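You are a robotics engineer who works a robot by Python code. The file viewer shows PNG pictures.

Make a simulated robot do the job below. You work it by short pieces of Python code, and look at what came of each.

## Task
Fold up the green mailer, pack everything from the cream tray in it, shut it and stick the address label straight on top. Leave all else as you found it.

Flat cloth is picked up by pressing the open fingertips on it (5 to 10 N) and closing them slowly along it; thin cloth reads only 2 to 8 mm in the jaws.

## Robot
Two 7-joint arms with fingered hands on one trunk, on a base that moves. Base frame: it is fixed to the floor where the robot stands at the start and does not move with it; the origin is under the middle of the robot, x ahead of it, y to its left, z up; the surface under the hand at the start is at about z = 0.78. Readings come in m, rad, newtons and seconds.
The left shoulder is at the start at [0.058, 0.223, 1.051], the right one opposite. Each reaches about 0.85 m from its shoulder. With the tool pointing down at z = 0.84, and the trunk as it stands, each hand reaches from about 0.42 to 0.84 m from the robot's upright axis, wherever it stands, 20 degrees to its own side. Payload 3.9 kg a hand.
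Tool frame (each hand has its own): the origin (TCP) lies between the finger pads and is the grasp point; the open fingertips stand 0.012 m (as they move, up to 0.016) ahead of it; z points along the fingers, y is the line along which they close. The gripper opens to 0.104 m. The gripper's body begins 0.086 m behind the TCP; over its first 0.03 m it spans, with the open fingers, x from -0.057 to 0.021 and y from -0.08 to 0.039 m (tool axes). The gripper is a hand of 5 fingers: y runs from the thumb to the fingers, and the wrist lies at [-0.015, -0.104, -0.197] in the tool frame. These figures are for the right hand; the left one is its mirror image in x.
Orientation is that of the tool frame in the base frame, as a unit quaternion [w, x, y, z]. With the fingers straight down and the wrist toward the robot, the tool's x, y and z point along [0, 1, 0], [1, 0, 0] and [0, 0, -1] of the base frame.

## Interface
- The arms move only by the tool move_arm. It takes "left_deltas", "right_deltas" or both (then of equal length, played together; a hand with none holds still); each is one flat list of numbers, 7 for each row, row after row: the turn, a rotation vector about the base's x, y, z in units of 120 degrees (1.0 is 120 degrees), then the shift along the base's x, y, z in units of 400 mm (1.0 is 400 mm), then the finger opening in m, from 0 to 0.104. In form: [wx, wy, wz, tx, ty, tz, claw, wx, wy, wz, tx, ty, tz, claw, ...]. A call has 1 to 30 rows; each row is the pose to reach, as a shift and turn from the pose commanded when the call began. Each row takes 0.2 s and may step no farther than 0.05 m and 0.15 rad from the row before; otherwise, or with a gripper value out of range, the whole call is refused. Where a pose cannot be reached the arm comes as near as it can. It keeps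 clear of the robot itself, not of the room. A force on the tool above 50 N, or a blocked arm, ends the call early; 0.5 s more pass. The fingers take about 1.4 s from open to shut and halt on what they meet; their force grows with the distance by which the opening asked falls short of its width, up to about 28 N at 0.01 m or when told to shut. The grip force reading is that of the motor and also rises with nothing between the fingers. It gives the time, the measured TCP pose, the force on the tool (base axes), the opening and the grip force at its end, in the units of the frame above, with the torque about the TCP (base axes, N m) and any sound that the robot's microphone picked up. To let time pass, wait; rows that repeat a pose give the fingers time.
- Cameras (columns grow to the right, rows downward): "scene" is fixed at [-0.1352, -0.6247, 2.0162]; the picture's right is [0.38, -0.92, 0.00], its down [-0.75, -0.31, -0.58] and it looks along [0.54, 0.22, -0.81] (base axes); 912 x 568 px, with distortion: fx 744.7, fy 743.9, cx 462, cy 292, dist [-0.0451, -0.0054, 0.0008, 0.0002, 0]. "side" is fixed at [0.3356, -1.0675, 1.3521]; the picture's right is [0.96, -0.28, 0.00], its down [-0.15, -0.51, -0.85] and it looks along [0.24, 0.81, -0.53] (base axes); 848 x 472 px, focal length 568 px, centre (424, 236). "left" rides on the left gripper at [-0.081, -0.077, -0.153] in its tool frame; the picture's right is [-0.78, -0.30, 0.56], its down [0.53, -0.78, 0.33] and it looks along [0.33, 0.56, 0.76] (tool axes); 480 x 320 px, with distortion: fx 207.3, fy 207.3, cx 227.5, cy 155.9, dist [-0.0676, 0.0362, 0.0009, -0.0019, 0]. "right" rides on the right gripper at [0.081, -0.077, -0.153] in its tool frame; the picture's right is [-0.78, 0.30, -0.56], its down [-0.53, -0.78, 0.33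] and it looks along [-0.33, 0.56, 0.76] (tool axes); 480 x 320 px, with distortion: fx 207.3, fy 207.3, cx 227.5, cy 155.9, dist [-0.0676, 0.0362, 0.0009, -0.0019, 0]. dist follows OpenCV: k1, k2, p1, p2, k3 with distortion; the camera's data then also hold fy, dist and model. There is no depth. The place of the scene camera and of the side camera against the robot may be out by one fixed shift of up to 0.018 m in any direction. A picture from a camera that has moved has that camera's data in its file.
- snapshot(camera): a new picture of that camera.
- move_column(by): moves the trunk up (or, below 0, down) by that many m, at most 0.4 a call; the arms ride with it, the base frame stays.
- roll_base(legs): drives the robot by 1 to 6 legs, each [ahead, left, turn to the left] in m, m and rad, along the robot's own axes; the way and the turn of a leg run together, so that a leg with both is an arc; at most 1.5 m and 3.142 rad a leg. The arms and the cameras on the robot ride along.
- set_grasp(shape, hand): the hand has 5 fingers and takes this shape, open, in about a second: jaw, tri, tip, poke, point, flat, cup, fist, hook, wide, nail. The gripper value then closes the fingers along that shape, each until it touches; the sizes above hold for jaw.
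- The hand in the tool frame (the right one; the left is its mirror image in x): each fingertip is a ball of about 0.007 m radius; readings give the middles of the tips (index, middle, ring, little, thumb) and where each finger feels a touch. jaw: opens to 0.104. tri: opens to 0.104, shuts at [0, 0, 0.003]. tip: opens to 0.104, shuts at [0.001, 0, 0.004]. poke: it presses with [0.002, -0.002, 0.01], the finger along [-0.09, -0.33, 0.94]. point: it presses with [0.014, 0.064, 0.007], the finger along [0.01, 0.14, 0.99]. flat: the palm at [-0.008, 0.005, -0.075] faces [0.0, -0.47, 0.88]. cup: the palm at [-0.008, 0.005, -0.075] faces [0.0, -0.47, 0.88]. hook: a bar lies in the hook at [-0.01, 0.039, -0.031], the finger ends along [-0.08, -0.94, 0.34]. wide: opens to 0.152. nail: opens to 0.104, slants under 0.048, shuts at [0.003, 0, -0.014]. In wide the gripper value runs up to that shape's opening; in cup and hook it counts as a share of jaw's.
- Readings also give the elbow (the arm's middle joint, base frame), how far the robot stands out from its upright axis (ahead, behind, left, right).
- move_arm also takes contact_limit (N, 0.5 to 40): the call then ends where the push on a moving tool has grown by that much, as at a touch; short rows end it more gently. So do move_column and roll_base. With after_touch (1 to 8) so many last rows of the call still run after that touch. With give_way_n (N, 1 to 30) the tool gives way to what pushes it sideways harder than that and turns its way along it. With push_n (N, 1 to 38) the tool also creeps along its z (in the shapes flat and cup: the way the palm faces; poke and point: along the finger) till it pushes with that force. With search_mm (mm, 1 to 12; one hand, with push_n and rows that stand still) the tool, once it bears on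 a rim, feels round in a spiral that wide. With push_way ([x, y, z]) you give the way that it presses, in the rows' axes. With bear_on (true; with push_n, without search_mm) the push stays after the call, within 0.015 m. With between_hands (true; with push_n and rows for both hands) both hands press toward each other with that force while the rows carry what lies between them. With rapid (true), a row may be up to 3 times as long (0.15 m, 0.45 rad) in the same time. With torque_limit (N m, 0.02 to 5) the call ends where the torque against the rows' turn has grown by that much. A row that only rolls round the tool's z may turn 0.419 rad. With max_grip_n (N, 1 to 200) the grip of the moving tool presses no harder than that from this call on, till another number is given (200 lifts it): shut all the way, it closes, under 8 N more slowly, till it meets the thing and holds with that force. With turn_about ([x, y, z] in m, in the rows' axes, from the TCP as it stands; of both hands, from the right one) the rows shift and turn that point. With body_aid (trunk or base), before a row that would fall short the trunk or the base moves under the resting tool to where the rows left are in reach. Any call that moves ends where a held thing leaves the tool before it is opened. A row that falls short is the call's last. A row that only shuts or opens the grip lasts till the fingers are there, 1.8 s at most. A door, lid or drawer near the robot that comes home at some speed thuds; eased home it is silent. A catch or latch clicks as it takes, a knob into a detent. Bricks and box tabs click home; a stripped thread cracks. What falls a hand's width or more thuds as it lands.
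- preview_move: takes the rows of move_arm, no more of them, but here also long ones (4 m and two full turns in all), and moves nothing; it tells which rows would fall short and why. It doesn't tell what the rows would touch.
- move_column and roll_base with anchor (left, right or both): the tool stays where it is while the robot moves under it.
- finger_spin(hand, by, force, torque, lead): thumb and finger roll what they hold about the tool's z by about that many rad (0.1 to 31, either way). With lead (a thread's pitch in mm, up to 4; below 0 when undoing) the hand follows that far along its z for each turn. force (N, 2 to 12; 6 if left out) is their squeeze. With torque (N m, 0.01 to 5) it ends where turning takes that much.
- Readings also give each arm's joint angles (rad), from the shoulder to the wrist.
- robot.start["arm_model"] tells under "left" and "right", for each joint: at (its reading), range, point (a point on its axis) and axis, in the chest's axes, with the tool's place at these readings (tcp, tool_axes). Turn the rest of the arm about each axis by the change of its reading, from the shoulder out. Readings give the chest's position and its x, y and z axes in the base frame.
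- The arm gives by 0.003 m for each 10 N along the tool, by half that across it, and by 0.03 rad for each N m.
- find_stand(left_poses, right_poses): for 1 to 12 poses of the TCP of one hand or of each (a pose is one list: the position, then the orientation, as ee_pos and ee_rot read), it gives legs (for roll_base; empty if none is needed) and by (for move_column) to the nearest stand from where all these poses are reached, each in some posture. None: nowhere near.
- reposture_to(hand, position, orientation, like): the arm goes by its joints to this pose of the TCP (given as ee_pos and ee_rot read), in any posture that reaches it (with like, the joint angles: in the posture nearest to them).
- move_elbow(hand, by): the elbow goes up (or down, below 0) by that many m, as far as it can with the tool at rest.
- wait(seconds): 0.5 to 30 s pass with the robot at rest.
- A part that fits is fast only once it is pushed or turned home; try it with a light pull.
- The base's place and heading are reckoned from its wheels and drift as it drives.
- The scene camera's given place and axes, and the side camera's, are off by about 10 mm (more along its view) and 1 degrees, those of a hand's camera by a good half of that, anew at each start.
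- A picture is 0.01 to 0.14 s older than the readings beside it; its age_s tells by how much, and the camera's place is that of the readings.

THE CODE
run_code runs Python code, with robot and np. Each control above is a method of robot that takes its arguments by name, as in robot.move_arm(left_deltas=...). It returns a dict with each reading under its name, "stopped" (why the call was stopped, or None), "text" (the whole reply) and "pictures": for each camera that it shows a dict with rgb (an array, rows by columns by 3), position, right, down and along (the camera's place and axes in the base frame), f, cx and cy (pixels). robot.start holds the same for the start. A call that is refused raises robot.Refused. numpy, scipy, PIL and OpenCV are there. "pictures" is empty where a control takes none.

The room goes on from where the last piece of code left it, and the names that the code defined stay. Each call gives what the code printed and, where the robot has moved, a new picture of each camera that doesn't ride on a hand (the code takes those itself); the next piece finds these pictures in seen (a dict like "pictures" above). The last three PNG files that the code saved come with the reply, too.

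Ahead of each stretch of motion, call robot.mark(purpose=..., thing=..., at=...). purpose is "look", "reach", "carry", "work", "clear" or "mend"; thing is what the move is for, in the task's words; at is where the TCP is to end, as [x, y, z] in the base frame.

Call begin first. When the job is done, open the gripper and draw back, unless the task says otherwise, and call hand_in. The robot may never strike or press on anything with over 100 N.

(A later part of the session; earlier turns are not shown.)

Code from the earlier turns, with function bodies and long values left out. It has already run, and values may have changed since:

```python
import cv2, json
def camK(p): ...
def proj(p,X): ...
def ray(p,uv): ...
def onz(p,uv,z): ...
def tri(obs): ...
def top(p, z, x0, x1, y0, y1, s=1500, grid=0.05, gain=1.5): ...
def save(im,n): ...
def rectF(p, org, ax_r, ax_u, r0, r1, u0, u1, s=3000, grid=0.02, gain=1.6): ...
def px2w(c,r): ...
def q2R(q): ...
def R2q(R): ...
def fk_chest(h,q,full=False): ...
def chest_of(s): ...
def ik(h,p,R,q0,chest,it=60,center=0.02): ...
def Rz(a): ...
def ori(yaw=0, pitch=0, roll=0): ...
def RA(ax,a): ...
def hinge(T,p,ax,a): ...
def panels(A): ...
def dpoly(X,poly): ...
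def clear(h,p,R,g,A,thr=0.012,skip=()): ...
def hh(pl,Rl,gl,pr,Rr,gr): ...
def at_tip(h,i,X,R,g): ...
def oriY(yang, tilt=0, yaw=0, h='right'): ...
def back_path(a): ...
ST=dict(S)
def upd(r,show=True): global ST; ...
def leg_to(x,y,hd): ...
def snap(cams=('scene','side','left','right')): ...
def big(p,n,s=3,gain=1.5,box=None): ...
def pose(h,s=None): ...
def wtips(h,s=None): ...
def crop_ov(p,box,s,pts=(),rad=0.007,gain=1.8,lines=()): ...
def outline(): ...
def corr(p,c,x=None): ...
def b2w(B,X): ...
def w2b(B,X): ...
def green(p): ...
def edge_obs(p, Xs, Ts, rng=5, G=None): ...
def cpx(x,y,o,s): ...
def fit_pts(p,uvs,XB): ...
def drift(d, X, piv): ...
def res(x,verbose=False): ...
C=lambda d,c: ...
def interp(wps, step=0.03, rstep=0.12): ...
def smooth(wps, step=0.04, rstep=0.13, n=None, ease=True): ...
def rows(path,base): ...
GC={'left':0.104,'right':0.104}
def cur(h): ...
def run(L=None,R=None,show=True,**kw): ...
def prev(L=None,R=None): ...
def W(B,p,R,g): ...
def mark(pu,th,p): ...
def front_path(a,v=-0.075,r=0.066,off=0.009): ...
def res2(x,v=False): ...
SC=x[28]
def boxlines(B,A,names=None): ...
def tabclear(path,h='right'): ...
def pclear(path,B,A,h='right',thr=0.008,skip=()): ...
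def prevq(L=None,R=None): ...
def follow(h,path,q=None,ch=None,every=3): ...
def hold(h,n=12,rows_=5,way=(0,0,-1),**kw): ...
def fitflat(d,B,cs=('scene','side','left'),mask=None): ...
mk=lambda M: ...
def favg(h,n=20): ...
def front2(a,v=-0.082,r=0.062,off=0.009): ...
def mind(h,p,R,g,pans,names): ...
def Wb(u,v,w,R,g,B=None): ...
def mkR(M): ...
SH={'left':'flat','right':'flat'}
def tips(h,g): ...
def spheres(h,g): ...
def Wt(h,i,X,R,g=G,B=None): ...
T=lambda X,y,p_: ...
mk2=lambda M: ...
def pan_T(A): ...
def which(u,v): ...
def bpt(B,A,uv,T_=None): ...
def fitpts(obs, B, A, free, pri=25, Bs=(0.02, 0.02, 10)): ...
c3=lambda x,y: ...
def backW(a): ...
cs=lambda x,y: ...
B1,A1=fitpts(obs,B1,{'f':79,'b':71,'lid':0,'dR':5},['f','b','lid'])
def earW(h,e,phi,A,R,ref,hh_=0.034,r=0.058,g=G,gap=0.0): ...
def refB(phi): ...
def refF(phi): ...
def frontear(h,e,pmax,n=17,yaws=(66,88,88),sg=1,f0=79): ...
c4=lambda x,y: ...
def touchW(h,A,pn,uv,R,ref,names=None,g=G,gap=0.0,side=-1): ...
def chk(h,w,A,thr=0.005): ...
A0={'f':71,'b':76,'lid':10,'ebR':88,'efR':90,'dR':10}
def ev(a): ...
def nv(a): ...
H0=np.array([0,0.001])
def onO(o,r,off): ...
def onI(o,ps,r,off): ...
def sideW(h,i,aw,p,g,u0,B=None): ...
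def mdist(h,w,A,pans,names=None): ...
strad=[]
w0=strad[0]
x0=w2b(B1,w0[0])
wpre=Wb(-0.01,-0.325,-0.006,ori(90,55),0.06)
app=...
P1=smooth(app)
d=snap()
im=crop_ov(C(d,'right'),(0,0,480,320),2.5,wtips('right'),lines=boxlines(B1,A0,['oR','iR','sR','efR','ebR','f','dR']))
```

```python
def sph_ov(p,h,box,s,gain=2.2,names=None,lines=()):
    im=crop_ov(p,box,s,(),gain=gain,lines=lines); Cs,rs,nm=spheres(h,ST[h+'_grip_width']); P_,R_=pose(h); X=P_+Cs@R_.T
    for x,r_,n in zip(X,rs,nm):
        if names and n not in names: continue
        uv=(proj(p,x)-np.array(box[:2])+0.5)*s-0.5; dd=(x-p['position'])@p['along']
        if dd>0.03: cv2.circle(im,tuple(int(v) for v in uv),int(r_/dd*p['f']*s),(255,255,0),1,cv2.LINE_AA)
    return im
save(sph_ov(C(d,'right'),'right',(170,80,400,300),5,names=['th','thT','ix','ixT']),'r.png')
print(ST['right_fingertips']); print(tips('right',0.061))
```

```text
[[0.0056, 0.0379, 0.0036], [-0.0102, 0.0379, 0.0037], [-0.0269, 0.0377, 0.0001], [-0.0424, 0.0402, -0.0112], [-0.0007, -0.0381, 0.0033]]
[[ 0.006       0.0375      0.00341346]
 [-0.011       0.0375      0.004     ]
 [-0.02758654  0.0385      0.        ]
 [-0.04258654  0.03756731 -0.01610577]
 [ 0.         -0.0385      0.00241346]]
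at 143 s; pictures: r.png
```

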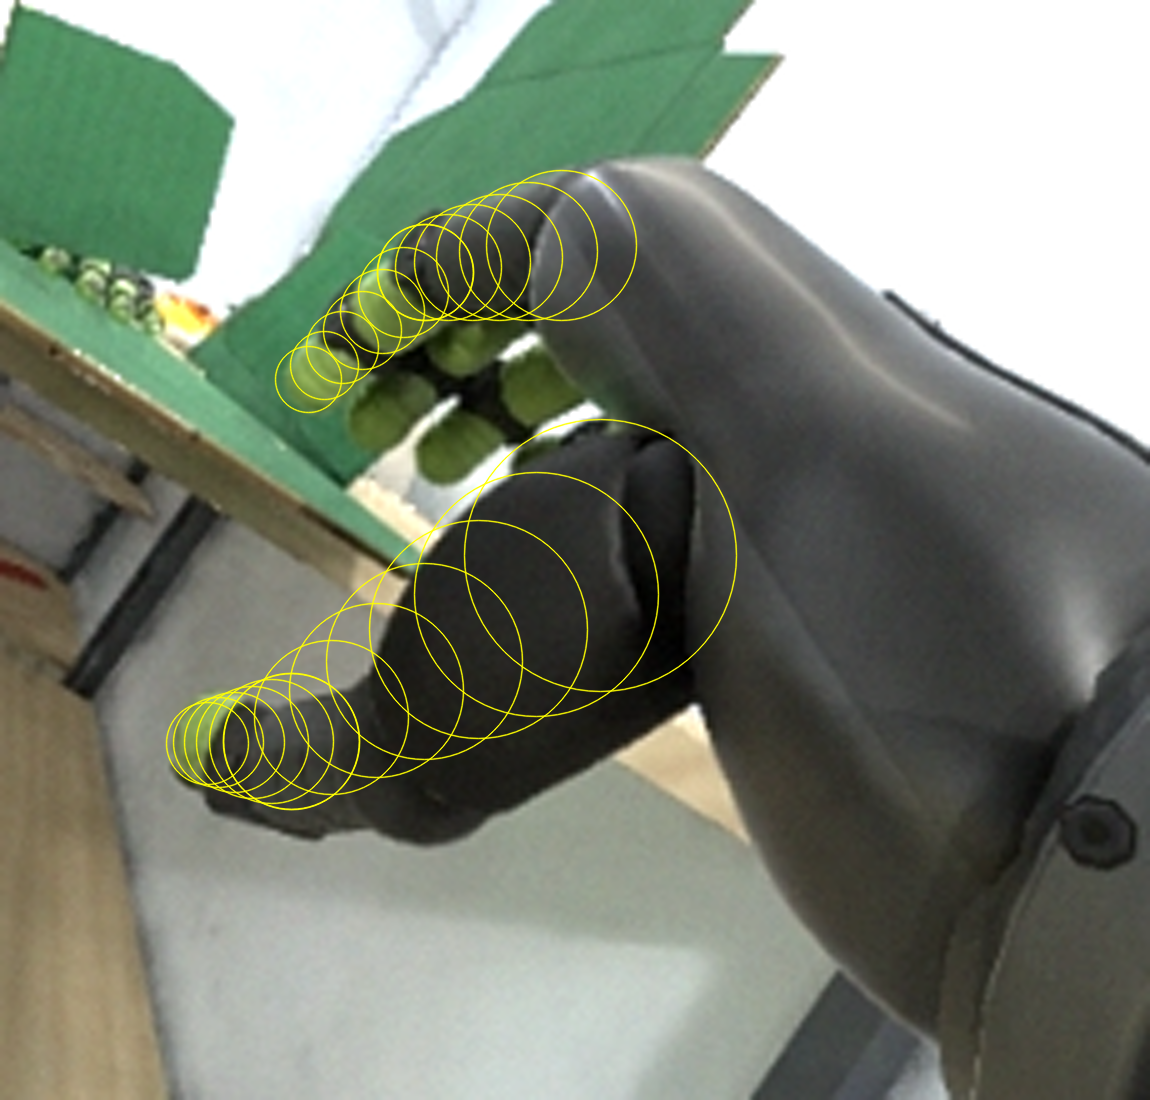

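```python
def straddle(h,seq,rf=0.015,u0=-0.01,A_=None,verbose=True):
    n='R' if h=='right' else 'L'; out=[]
    for o,ps,g,gap in seq:
        A={**(A_ or A0),'o'+n:o,'i'+n:ps}; aw=onI(o,ps,rf,-(0.008+gap))
        for p in np.arange(85-o-ps,-70,-0.5):
            w=sideW(h,1,aw,p,g,u0)
            if mdist(h,w,A,['i'+n],['th','thT','palm'])<0.0: break
        out.append(w)
        if verbose: print(o,ps,p,np.round(w2b(B1,w[0]),3),[c for c in chk(h,w,A,0.012) if c[1]!='i'+n])
    return out
S1=straddle('right',[(0,0,.042,0.002),(1,10,.034,0),(2,22,.028,0),(3,36,.022,0),(4,50,.018,0.001),(5,62,.018,0.002),(5,76,.018,0.004),(5,88,.018,0.005),(5,98,.018,0.005)])
mid=Wb(-0.01,-0.285,-0.003,ori(90,53),0.054)
P1=smooth([cur('right'),mid]+S1[:6],step=0.018,rstep=0.09); print(len(P1),prevq(R=P1))
mark('work','right inner wall of the mailer: crease it',S1[5][0])
r=run(R=P1)
d=snap()
A={**A0,'oR':5,'iR':62}
save(crop_ov(C(d,'right'),(0,0,480,320),2.5,wtips('right'),lines=boxlines(B1,A,['oR','iR','sR','efR','ebR'])),'r.png')
save(crop_ov(C(d,'left'),(100,0,280,130),6,wtips('right'),lines=boxlines(B1,A,['oR','iR','sR','efR','ebR'])),'l.png')
```

```text
0 0 50.0 [-0.01  -0.258 -0.008] []
1 10 45.0 [-0.01  -0.255 -0.   ] []
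2 22 37.5 [-0.01  -0.251  0.009] []
3 36 27.0 [-0.01  -0.246  0.019] []
4 50 16.0 [-0.01  -0.239  0.027] []
5 62 3.5 [-0.01  -0.233  0.033] []
5 76 -8.5 [-0.01  -0.225  0.036] []
5 88 -19.5 [-0.01  -0.219  0.037] []
5 98 -29.5 [-0.01  -0.215  0.037] [(9, 'ebR', 'palm')]
13 every row is in reach
t 146.0 stopped: None
  left [0.3178, -0.4313, 0.7219] F [0.0, -1.5, 31.0] M [-0.72, 0.56, -0.04] g 0.0001 0.0 el [0.1152, -0.1151, 0.8463]
  right [0.2507, -0.7893, 0.8141] F [-1.5, -0.4, 1.5] M [0.11, -0.01, -0.05] g 0.0141 1.7 el [-0.0434, -0.9729, 0.9217]
  | left_touch: [[-0.0123, 0.0936, -0.0207], [0.0115, 0.1039, -0.0149], [0.0335, 0.0956, -0.0204], -, [-0.0246, 0.0026, -0.0677]]
  | right_touch: [[0.0067, 0.0042, 0.0063], -, [-0.0263, 0.0028, 0.0026], -, [0.0016, -0.025, -0.0491]]
  | right joints allow a turn about the tool's z of: [2.094, -2.443]
at 146 s; pictures: scene, side, r.png, l.png
```

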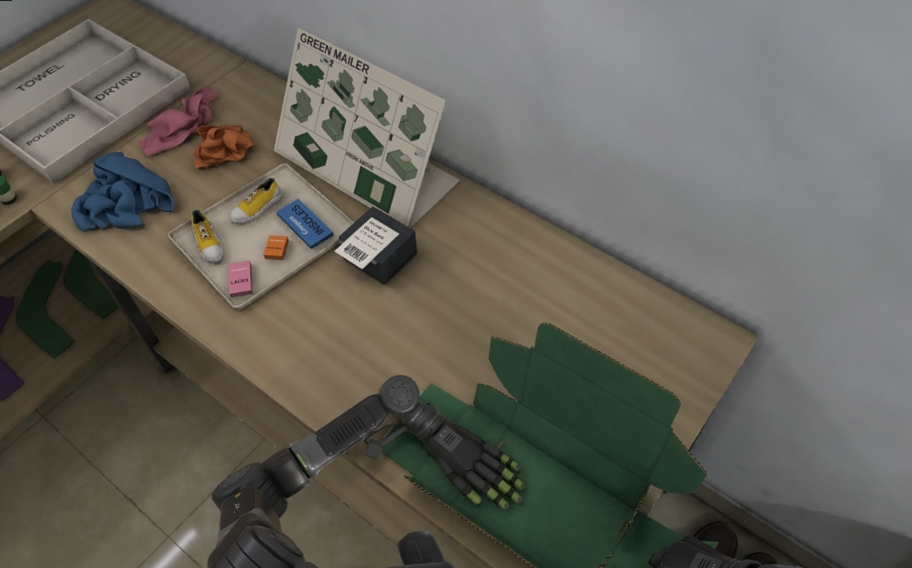

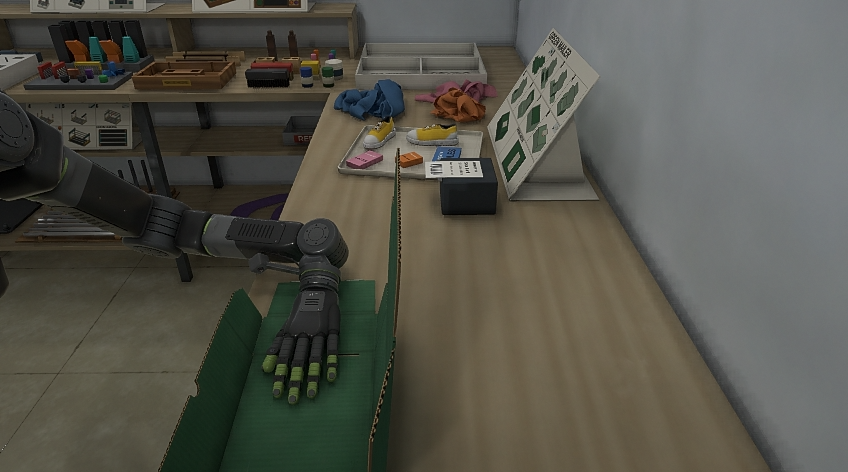

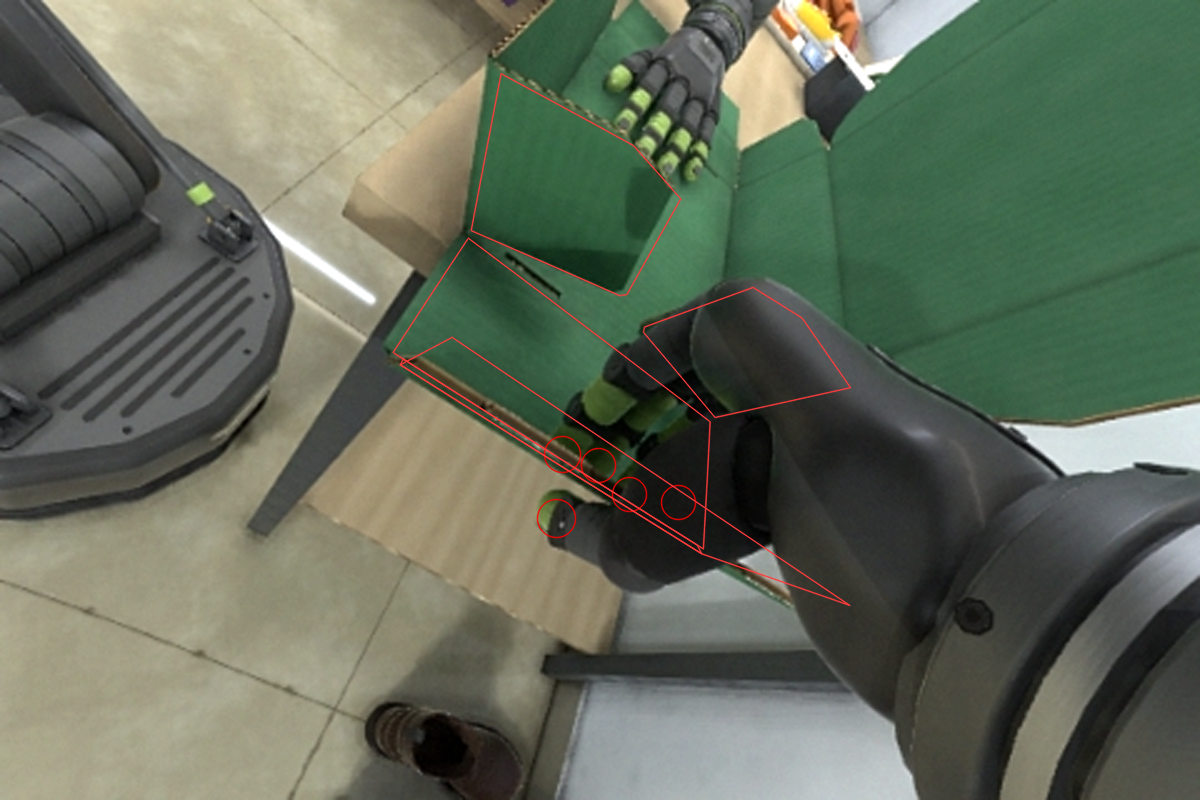

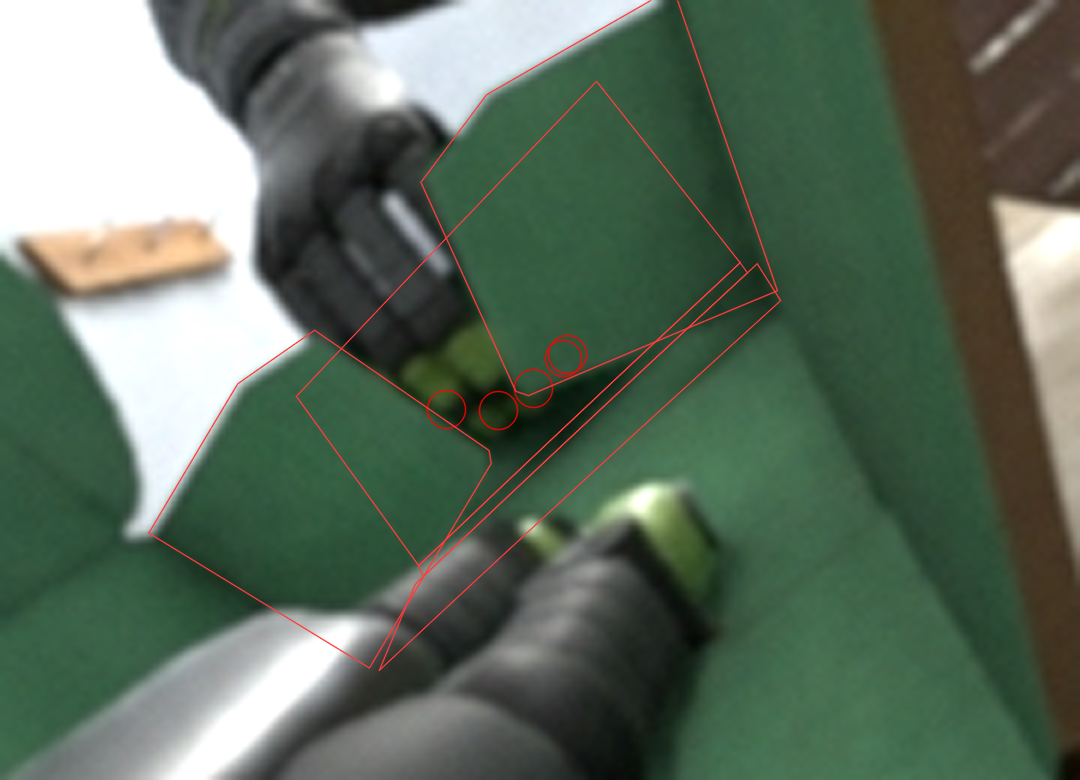

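```python
P_,R_=pose('right')
for t in ST['right_touch']:
    if t: X=w2b(B1,P_+R_@np.array(t)); print(np.round([X[0],X[1]+0.133*SC,X[2]],4))
print(onI(5,55,0.017,-0.001),onI(10,50,0.017,-0.001),onI(10,50,0.081,0.001))
S2=[]
for o,ps,g,gap,p in [(7,66,.014,0.002,-8),(7,79,.012,0.003,-20),(7,92,.012,0.004,-33)]:
    w=sideW('right',1,onI(o,ps,0.017,-(0.008+gap)),p,g,-0.01); S2.append(w); print(np.round(w2b(B1,w[0]),3),chk('right',w,{**A0,'oR':o,'iR':ps},0.012))
P1=smooth([cur('right')]+S2,step=0.018,rstep=0.09); print(len(P1),prevq(R=P1))
mark('work','right inner wall of the mailer: crease it',S2[-1][0])
r=run(R=P1+[P1[-1]]*5,contact_limit=14)
d=snap()
A={**A0,'oR':7,'iR':92}
save(crop_ov(C(d,'right'),(0,0,480,320),2.5,wtips('right'),lines=boxlines(B1,A,['oR','iR','sR','efR','ebR'])),'r.png')
save(crop_ov(C(d,'left'),(100,0,280,130),6,wtips('right'),lines=boxlines(B1,A,['oR','iR','sR','efR','ebR'])),'l.png')
```

```text
[-0.0151 -0.0978  0.0261]
[ 0.0179 -0.0995  0.0297]
[-0.01   -0.1303  0.0797]
[-0.09606073  0.02694674] [-0.09495586  0.03438602] [-0.12868791  0.08881164]
[-0.01  -0.228  0.04 ] [(-5, 'iR', 'th'), (2, 'iR', 'ixT'), (2, 'iR', 'miT'), (5, 'iR', 'riT'), (7, 'iR', 'ix')]
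[-0.01  -0.22   0.042] [(-6, 'iR', 'th'), (3, 'iR', 'ixT'), (3, 'iR', 'miT'), (5, 'iR', 'thT'), (6, 'iR', 'riT')]
[-0.01  -0.213  0.042] [(-7, 'iR', 'th'), (4, 'iR', 'ixT'), (4, 'iR', 'miT'), (4, 'iR', 'thT'), (5, 'ebR', 'palm')]
8 every row is in reach
t 148.4 stopped: stopped in row 10 (right hand): the held thing left the tool; the commanded pose is now the measured one
  left [0.3179, -0.4312, 0.7218] F [1.6, -1.6, 31.6] M [-0.68, 0.52, -0.03] g 0.0001 0.0 el [0.1152, -0.1151, 0.8463]
  right [0.2534, -0.7669, 0.8227] F [-0.7, -0.7, 0.5] M [0.06, -0.01, 0.01] g 0.0125 0.1 el [0.0505, -0.9404, 0.967]
  | left_touch: [[-0.0121, 0.0938, -0.0214], [0.011, 0.1046, -0.0165], [0.0332, 0.0958, -0.0203], -, [-0.0241, 0.0032, -0.0684]]
  | right_touch: [-, -, -, -, [0.0023, -0.0229, -0.0471]]
  | right joints allow a turn about the tool's z of: [1.396, -2.618]
  | stopped in row 10 (right hand): the held thing left the tool; the commanded pose is now the measured one
at 148 s; pictures: scene, side, r.png, l.png
```

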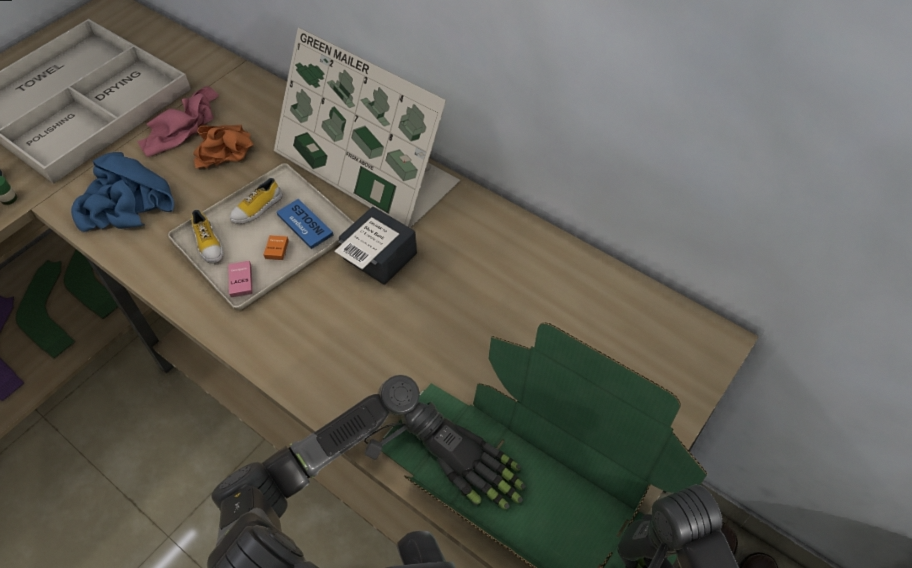

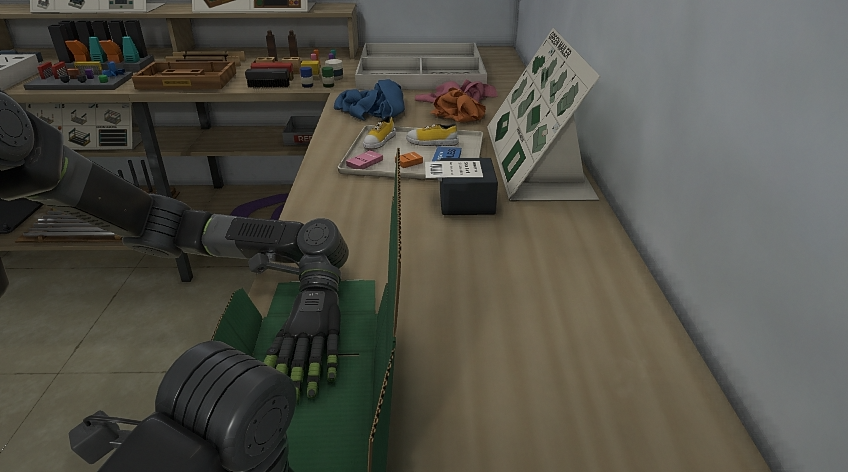

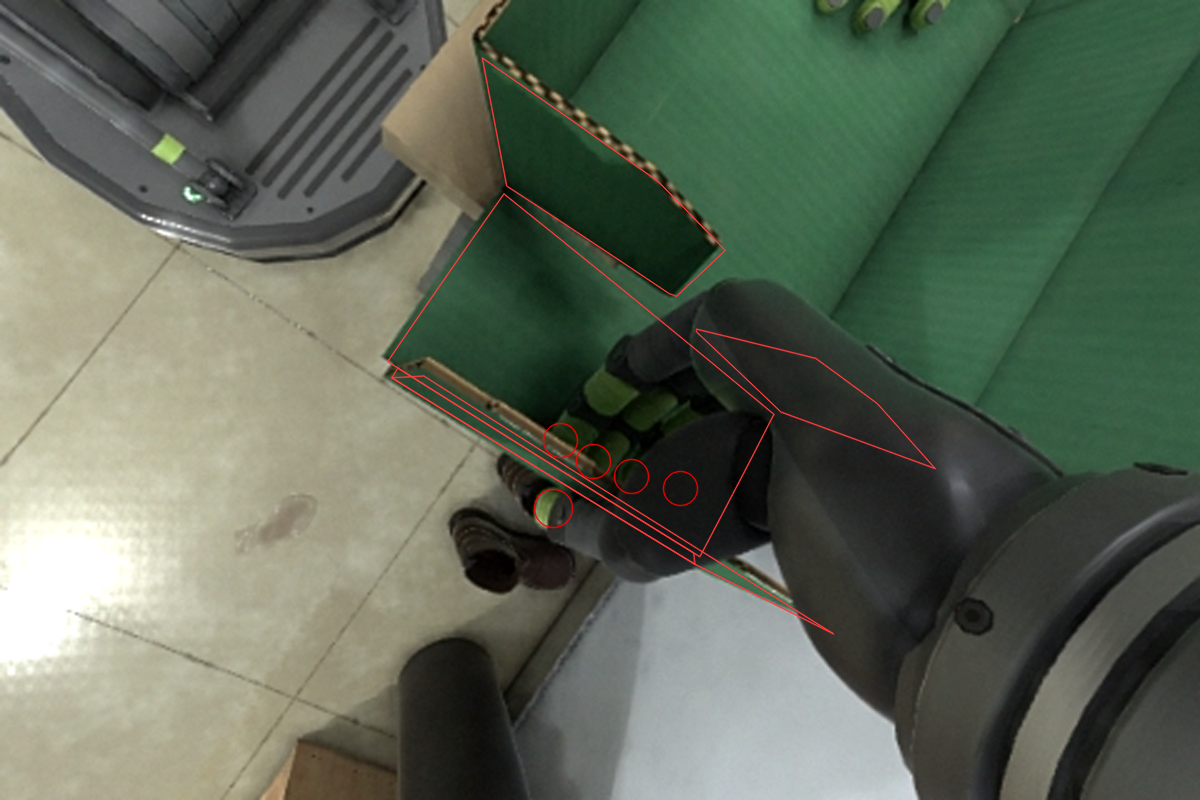

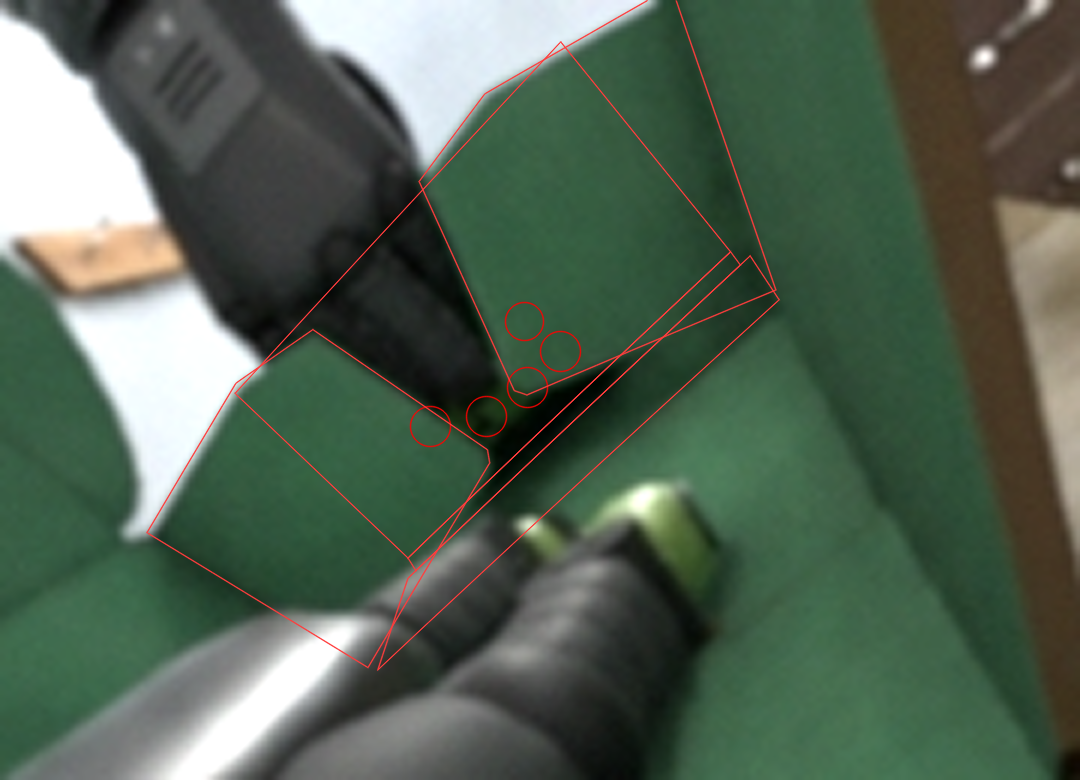

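```python
def onS(o,ps,t,off): return H0+0.084*SC*ev(o)+t*0.0065*SC*ev(o+ps/2)+off*nv(o+ps/2)
for o in [5,20,35,50,65,80,88]:
    for p in [30,45,60]:
        s=''
        for ps in [35,45,55,70]:
            A={**A0,'oR':o,'iR':ps}
            w=sideW('right',4,onO(o,0.081,0.008),p,0.104,-0.01)
            s+=' | ps%d th %d rest %d'%(ps,1000*mdist('right',w,A,['iR'],['th']),1000*mdist('right',w,A,['iR'],['palm','ix','mi','ri','li','ixT','miT','riT','liT']))
        print(o,p,s)
```

```text
5 30  | ps35 th -3 rest 34 | ps45 th -3 rest 21 | ps55 th -4 rest 10 | ps70 th -5 rest 3
5 45  | ps35 th -6 rest 14 | ps45 th -7 rest 7 | ps55 th -8 rest 2 | ps70 th -9 rest 0
5 60  | ps35 th -9 rest 4 | ps45 th -14 rest 0 | ps55 th -6 rest 0 | ps70 th -5 rest 2
20 30  | ps35 th -6 rest 14 | ps45 th -7 rest 7 | ps55 th -8 rest 2 | ps70 th -9 rest 0
20 45  | ps35 th -9 rest 4 | ps45 th -14 rest 0 | ps55 th -6 rest 0 | ps70 th -5 rest 2
20 60  | ps35 th -7 rest 0 | ps45 th -3 rest 0 | ps55 th -3 rest 2 | ps70 th -2 rest 9
35 30  | ps35 th -9 rest 4 | ps45 th -14 rest 0 | ps55 th -6 rest 0 | ps70 th -5 rest 2
35 45  | ps35 th -7 rest 0 | ps45 th -3 rest 0 | ps55 th -3 rest 2 | ps70 th -2 rest 9
35 60  | ps35 th -1 rest 3 | ps45 th 0 rest 7 | ps55 th 0 rest 9 | ps70 th 0 rest 15
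50 30  | ps35 th -7 rest 0 | ps45 th -3 rest 0 | ps55 th -3 rest 2 | ps70 th -2 rest 9
50 45  | ps35 th -1 rest 3 | ps45 th 0 rest 7 | ps55 th 0 rest 9 | ps70 th 0 rest 15
50 60  | ps35 th 1 rest 10 | ps45 th 1 rest 12 | ps55 th 2 rest 15 | ps70 th 3 rest 16
65 30  | ps35 th -1 rest 3 | ps45 th 0 rest 7 | ps55 th 0 rest 9 | ps70 th 0 rest 15
65 45  | ps35 th 1 rest 10 | ps45 th 1 rest 12 | ps55 th 2 rest 15 | ps70 th 3 rest 16
65 60  | ps35 th 3 rest 15 | ps45 th 3 rest 15 | ps55 th 4 rest 16 | ps70 th 4 rest 25
80 30  | ps35 th 1 rest 10 | ps45 th 1 rest 12 | ps55 th 2 rest 15 | ps70 th 3 rest 16
80 45  | ps35 th 3 rest 15 | ps45 th 3 rest 15 | ps55 th 4 rest 16 | ps70 th 4 rest 25
80 60  | ps35 th 4 rest 16 | ps45 th 5 rest 18 | ps55 th 5 rest 27 | ps70 th 6 rest 47
88 30  | ps35 th 2 rest 12 | ps45 th 3 rest 15 | ps55 th 3 rest 15 | ps70 th 4 rest 18
88 45  | ps35 th 4 rest 16 | ps45 th 4 rest 16 | ps55 th 4 rest 19 | ps70 th 5 rest 36
88 60  | ps35 th 5 rest 18 | ps45 th 5 rest 26 | ps55 th 6 rest 39 | ps70 th 6 rest 60
at 148 s; pictures: none, as the robot has not moved
```

```python
C1=[cur('right'),Wb(-0.01,-0.226,0.08,ori(90,-15),0.03),Wb(-0.01,-0.27,0.108,ori(90,15),0.04),Wb(-0.012,-0.335,0.08,ori(90,40),0.05),Wb(-0.015,-0.335,0.015,ori(90,54),0.056)]
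P1=smooth(C1,step=0.035); print(len(P1),prevq(R=P1))
for ps in (30,55):
    print('ps',ps); pclear(P1[6:],B1,{**A0,'oR':4,'iR':ps},thr=0.012)
mark('reach','right outer wall of the mailer, from below',C1[-1][0])
r=run(R=P1)
d=snap()
A={**A0,'oR':3,'iR':45}
save(crop_ov(C(d,'right'),(0,0,480,320),2.5,wtips('right'),lines=boxlines(B1,A,['oR','iR','sR','efR','ebR'])),'r.png')
save(crop_ov(C(d,'left'),(100,0,280,130),6,wtips('right'),lines=boxlines(B1,A,['oR','iR','sR','efR','ebR'])),'l.png')
```

```text
12 every row is in reach
ps 30
ps 55
t 151.3 stopped: None
  left [0.3178, -0.4314, 0.7219] F [1.8, -0.9, 31.5] M [-0.73, 0.55, 0.0] g 0.0001 0.0 el [0.1152, -0.1151, 0.8463]
  right [0.2218, -0.8864, 0.7978] F [0.2, -0.8, -0.6] M [-0.03, 0.01, -0.01] g 0.0539 0.1 el [-0.0691, -0.9561, 0.8875]
  | left_touch: [[-0.0125, 0.0933, -0.0198], [0.0107, 0.1042, -0.0151], [0.0322, 0.0947, -0.0202], -, [-0.0242, 0.0034, -0.0685]]
  | right joints allow a turn about the tool's z of: [1.745, -0.349]
at 151 s; pictures: scene, side, r.png, l.png
```

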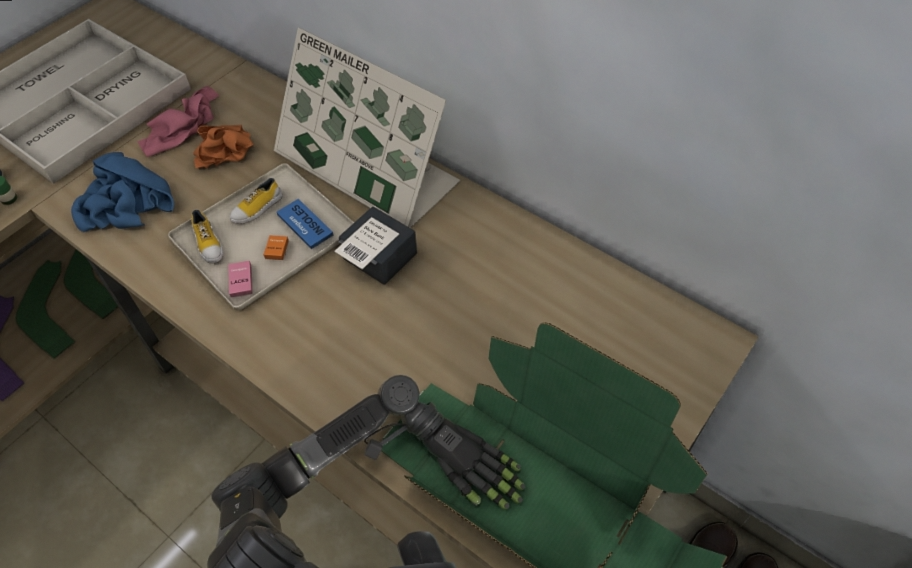

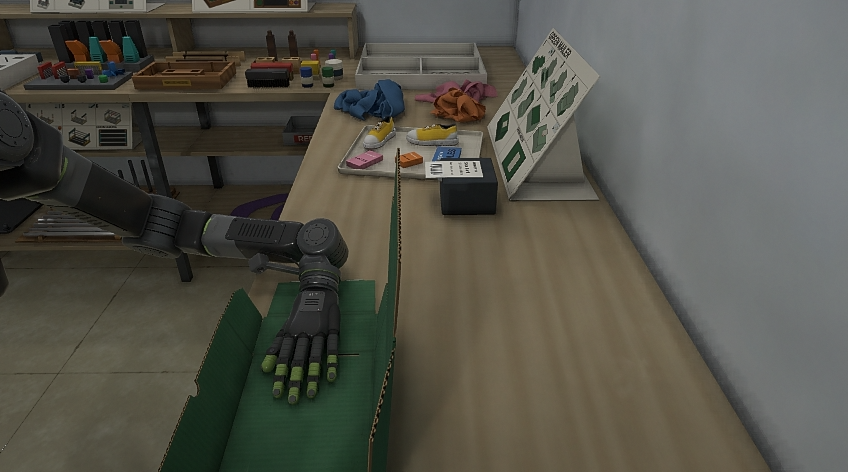

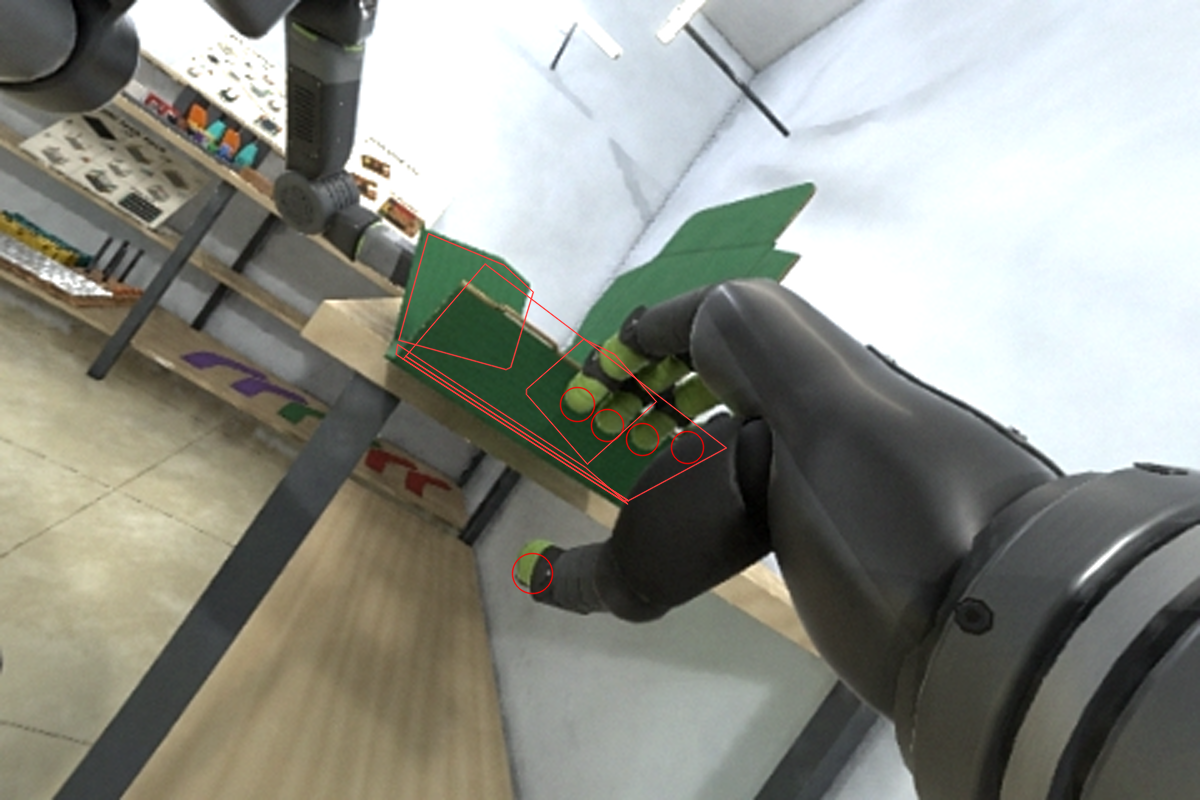

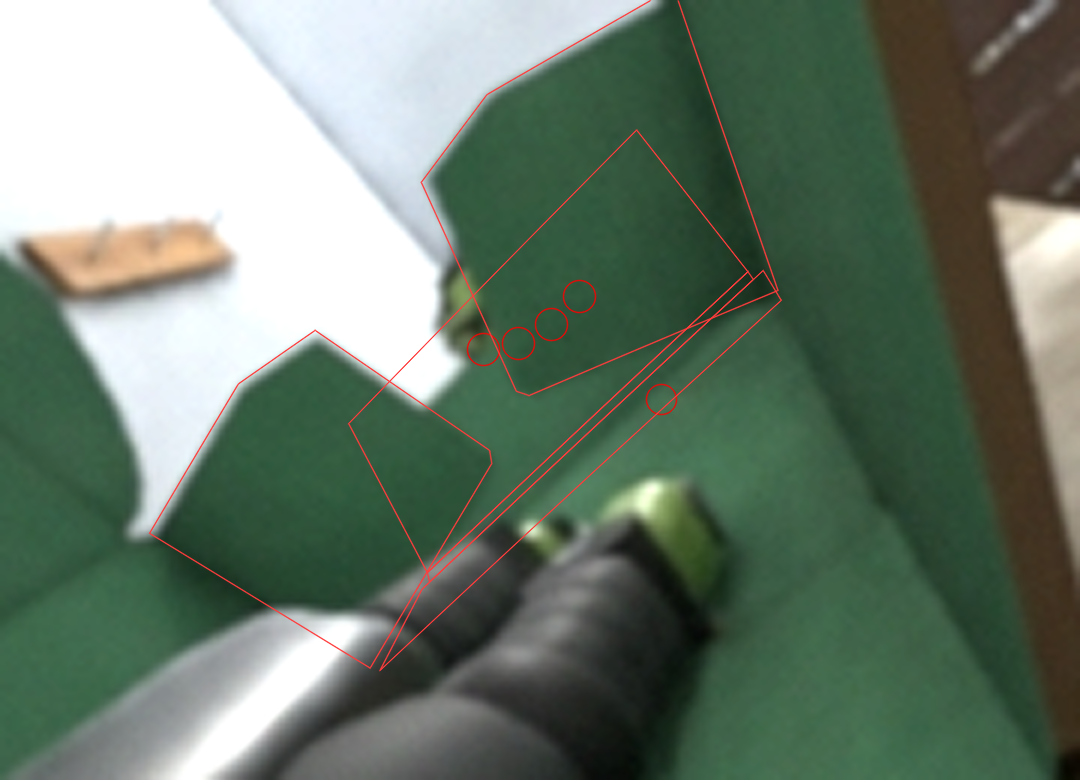

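```python
A={**A0,'oR':2,'iR':34}
save(crop_ov(C(d,'right'),(140,80,260,170),9,(),gain=2.5,lines=boxlines(B1,A,['oR','iR','sR','efR'])),'r.png')
save(crop_ov(C(d,'scene'),(380,330,740,568),3.5,(),gain=2,lines=boxlines(B1,A)),'s.png')
save(crop_ov(C(d,'side'),(140,130,460,472),3,(),gain=2,lines=boxlines(B1,A)),'d.png')
```

```text
at 151 s; pictures: r.png, s.png, d.png
```

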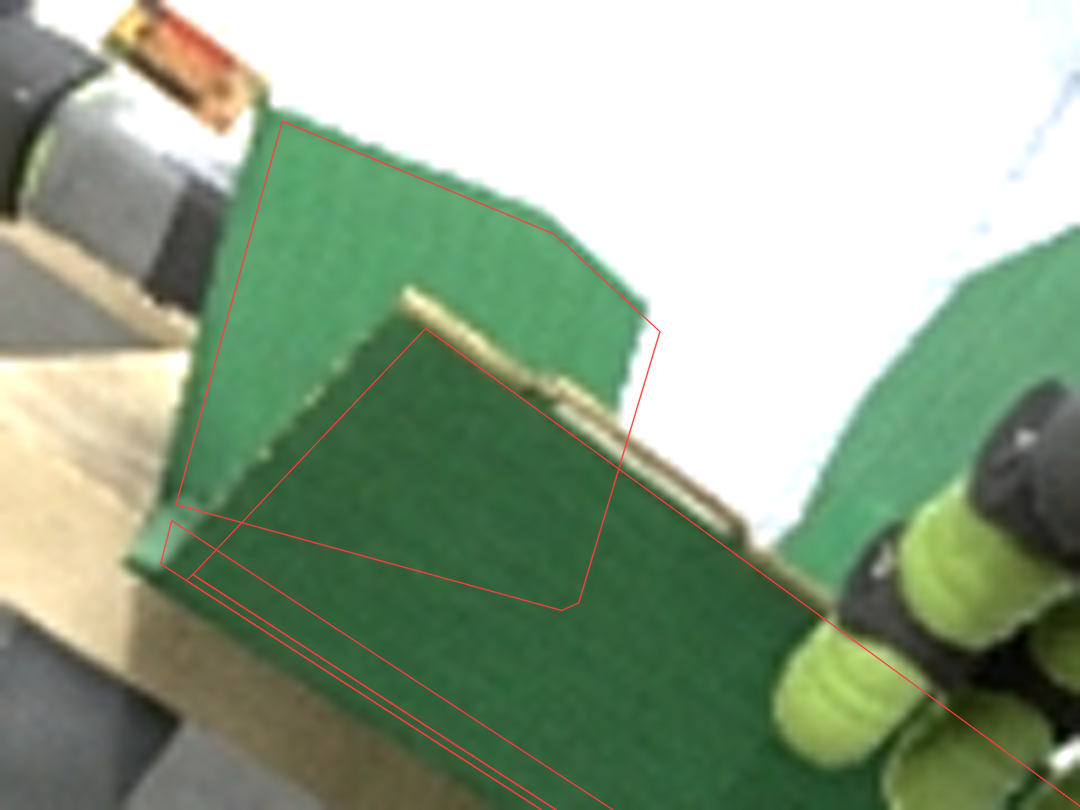

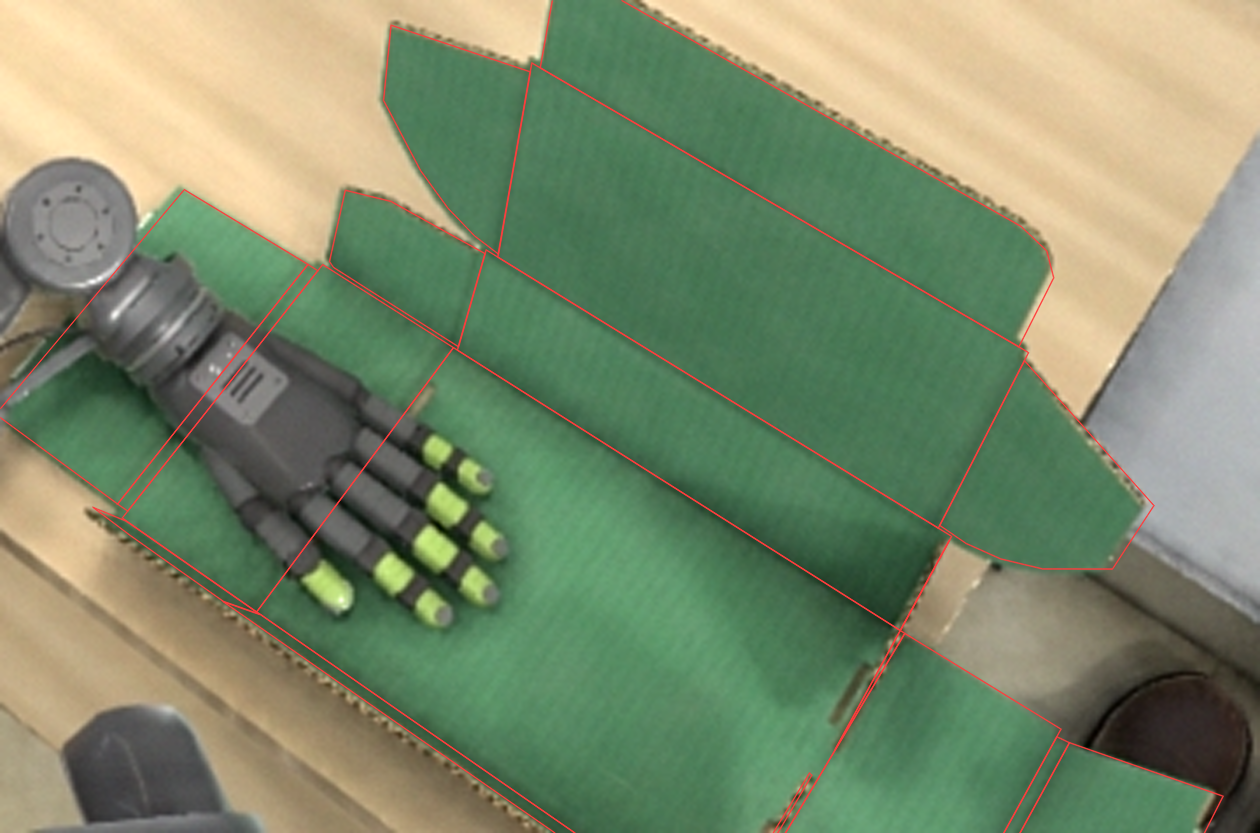

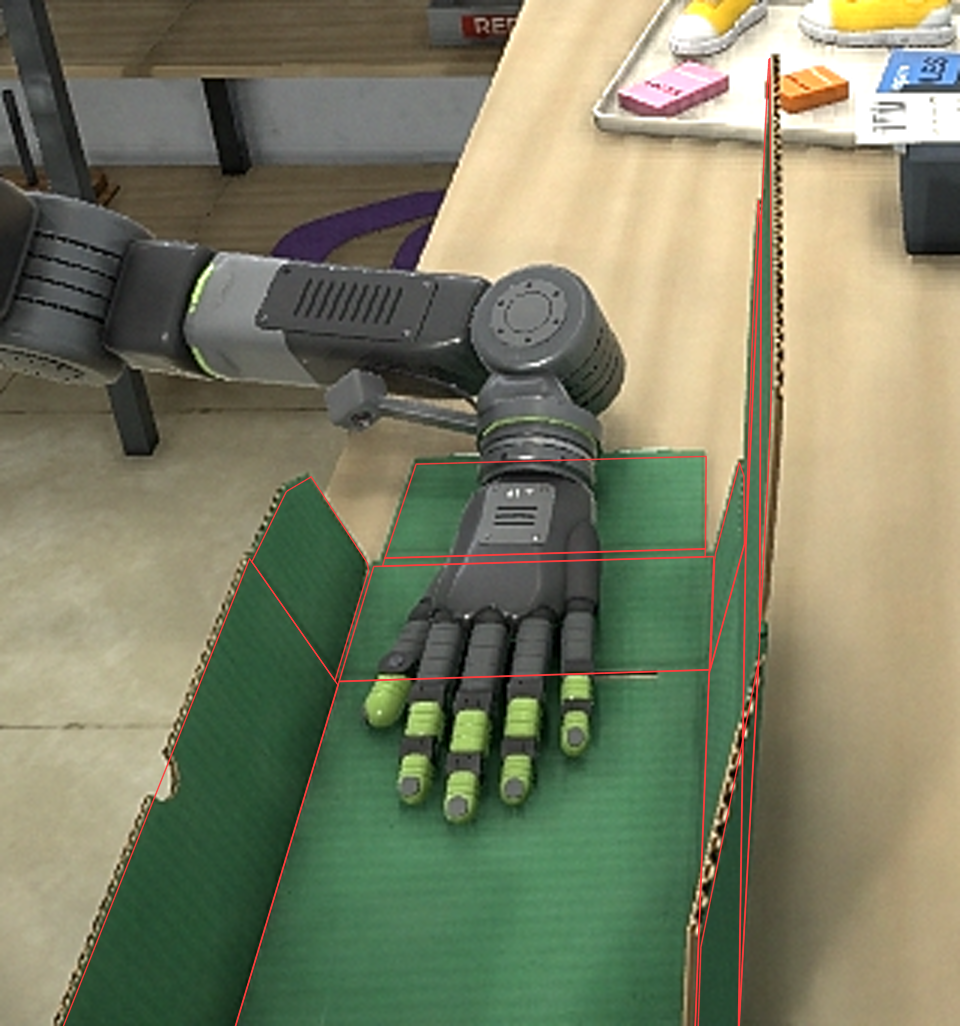

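```python
OFF=0.0093
def two(h,o,ps,ro,rf,u0,offt=OFF,offf=OFF,B=None):
    t=onO(o,ro,offt); f=onI(o,ps,rf,offf); dd=f-t; p=np.degrees(np.arctan2(dd[1],dd[0])); g=np.linalg.norm(dd)-0.015
    return sideW(h,4,t,p,max(g,0),u0,B),p,g
U0=-0.018
D=[cur('right')]
for o,ro,p,g in [(-8,0.105,55,0.056),(0,0.074,55,0.056),(20,0.073,54,0.054),(40,0.073,53,0.05),(60,0.074,52,0.046),(78,0.078,52,0.04)]:
    w=sideW('right',1,onO(o,ro,OFF),p,g,U0); D.append(w)
    A={**A0,'oR':max(o,2),'iR':35}; print(o,np.round(w2b(B1,w[0]),3),chk('right',w,A,0.01))
w=sideW('right',1,onI(84,48,0.012,OFF),52,0.036,U0); D.append(w); print(np.round(w2b(B1,w[0]),3),chk('right',w,{**A0,'oR':84,'iR':48},0.02))
E=[]
for o,ps,ro,rf in [(86,60,0.068,0.036),(88,76,0.066,0.048),(89,92,0.063,0.054),(90,108,0.06,0.056),(90,125,0.056,0.056),(90,142,0.05,0.055),(90,160,0.042,0.052),(90,174,0.036,0.049)]:
    w,p,g=two('right',o,ps,ro,rf,U0); E.append(w); A={**A0,'oR':o,'iR':ps}
    if ps>80: A.update(f=88,b=88)
    print(o,ps,round(p),round(g,3),np.round(w2b(B1,w[0]),3),[c for c in chk('right',w,A,0.02) if not c[2].endswith('T')])
P1=smooth(D+E[:4],step=0.02,rstep=0.1); print(len(P1),prevq(R=P1)); print(min(tabclear(P1)))
```

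```text
-8 [-0.018 -0.258 -0.049] []
0 [-0.018 -0.229 -0.035] [(-10, 'iR', 'li'), (-10, 'iR', 'mi'), (-9, 'iR', 'ix'), (-9, 'iR', 'ri'), (-8, 'sR', 'ix')]
20 [-0.018 -0.227 -0.008] [(-8, 'iR', 'ix'), (-8, 'iR', 'mi'), (-8, 'iR', 'ri'), (-7, 'sR', 'ix'), (-7, 'sR', 'mi')]
40 [-0.018 -0.216  0.018] [(-2, 'iR', 'ix'), (-2, 'iR', 'mi'), (-2, 'oR', 'ix'), (-2, 'oR', 'mi'), (-2, 'sR', 'ix')]
60 [-0.018 -0.199  0.039] [(2, 'oR', 'ix'), (2, 'oR', 'ixT'), (2, 'oR', 'mi'), (2, 'oR', 'miT'), (2, 'oR', 'ri')]
78 [-0.018 -0.177  0.057] [(2, 'oR', 'ixT'), (2, 'oR', 'miT'), (3, 'oR', 'mi'), (3, 'oR', 'riT'), (3, 'sR', 'ixT')]
[-0.018 -0.156  0.088] [(1, 'iR', 'miT'), (2, 'iR', 'ixT'), (5, 'iR', 'riT'), (7, 'iR', 'ix'), (7, 'iR', 'mi')]
86 60 54 0.046 [-0.018 -0.13   0.095] [(5, 'oR', 'th')]
88 76 39 0.057 [-0.018 -0.117  0.091] [(4, 'oR', 'th')]
89 92 26 0.06 [-0.018 -0.109  0.083] [(3, 'oR', 'th')]
90 108 15 0.058 [-0.018 -0.106  0.073] [(2, 'oR', 'th')]
90 125 5 0.051 [-0.018 -0.108  0.062] [(2, 'oR', 'th'), (4, 'efR', 'th')]
90 142 -2 0.042 [-0.018 -0.112  0.052] [(2, 'oR', 'th'), (3, 'sR', 'th')]
90 160 -4 0.027 [-0.018 -0.119  0.044] [(2, 'oR', 'th')]
90 174 0 0.015 [-0.018 -0.126  0.04 ] [(3, 'oR', 'th')]
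23 every row is in reach
(52, 'miT')
at 151 s; pictures: scene, side
```

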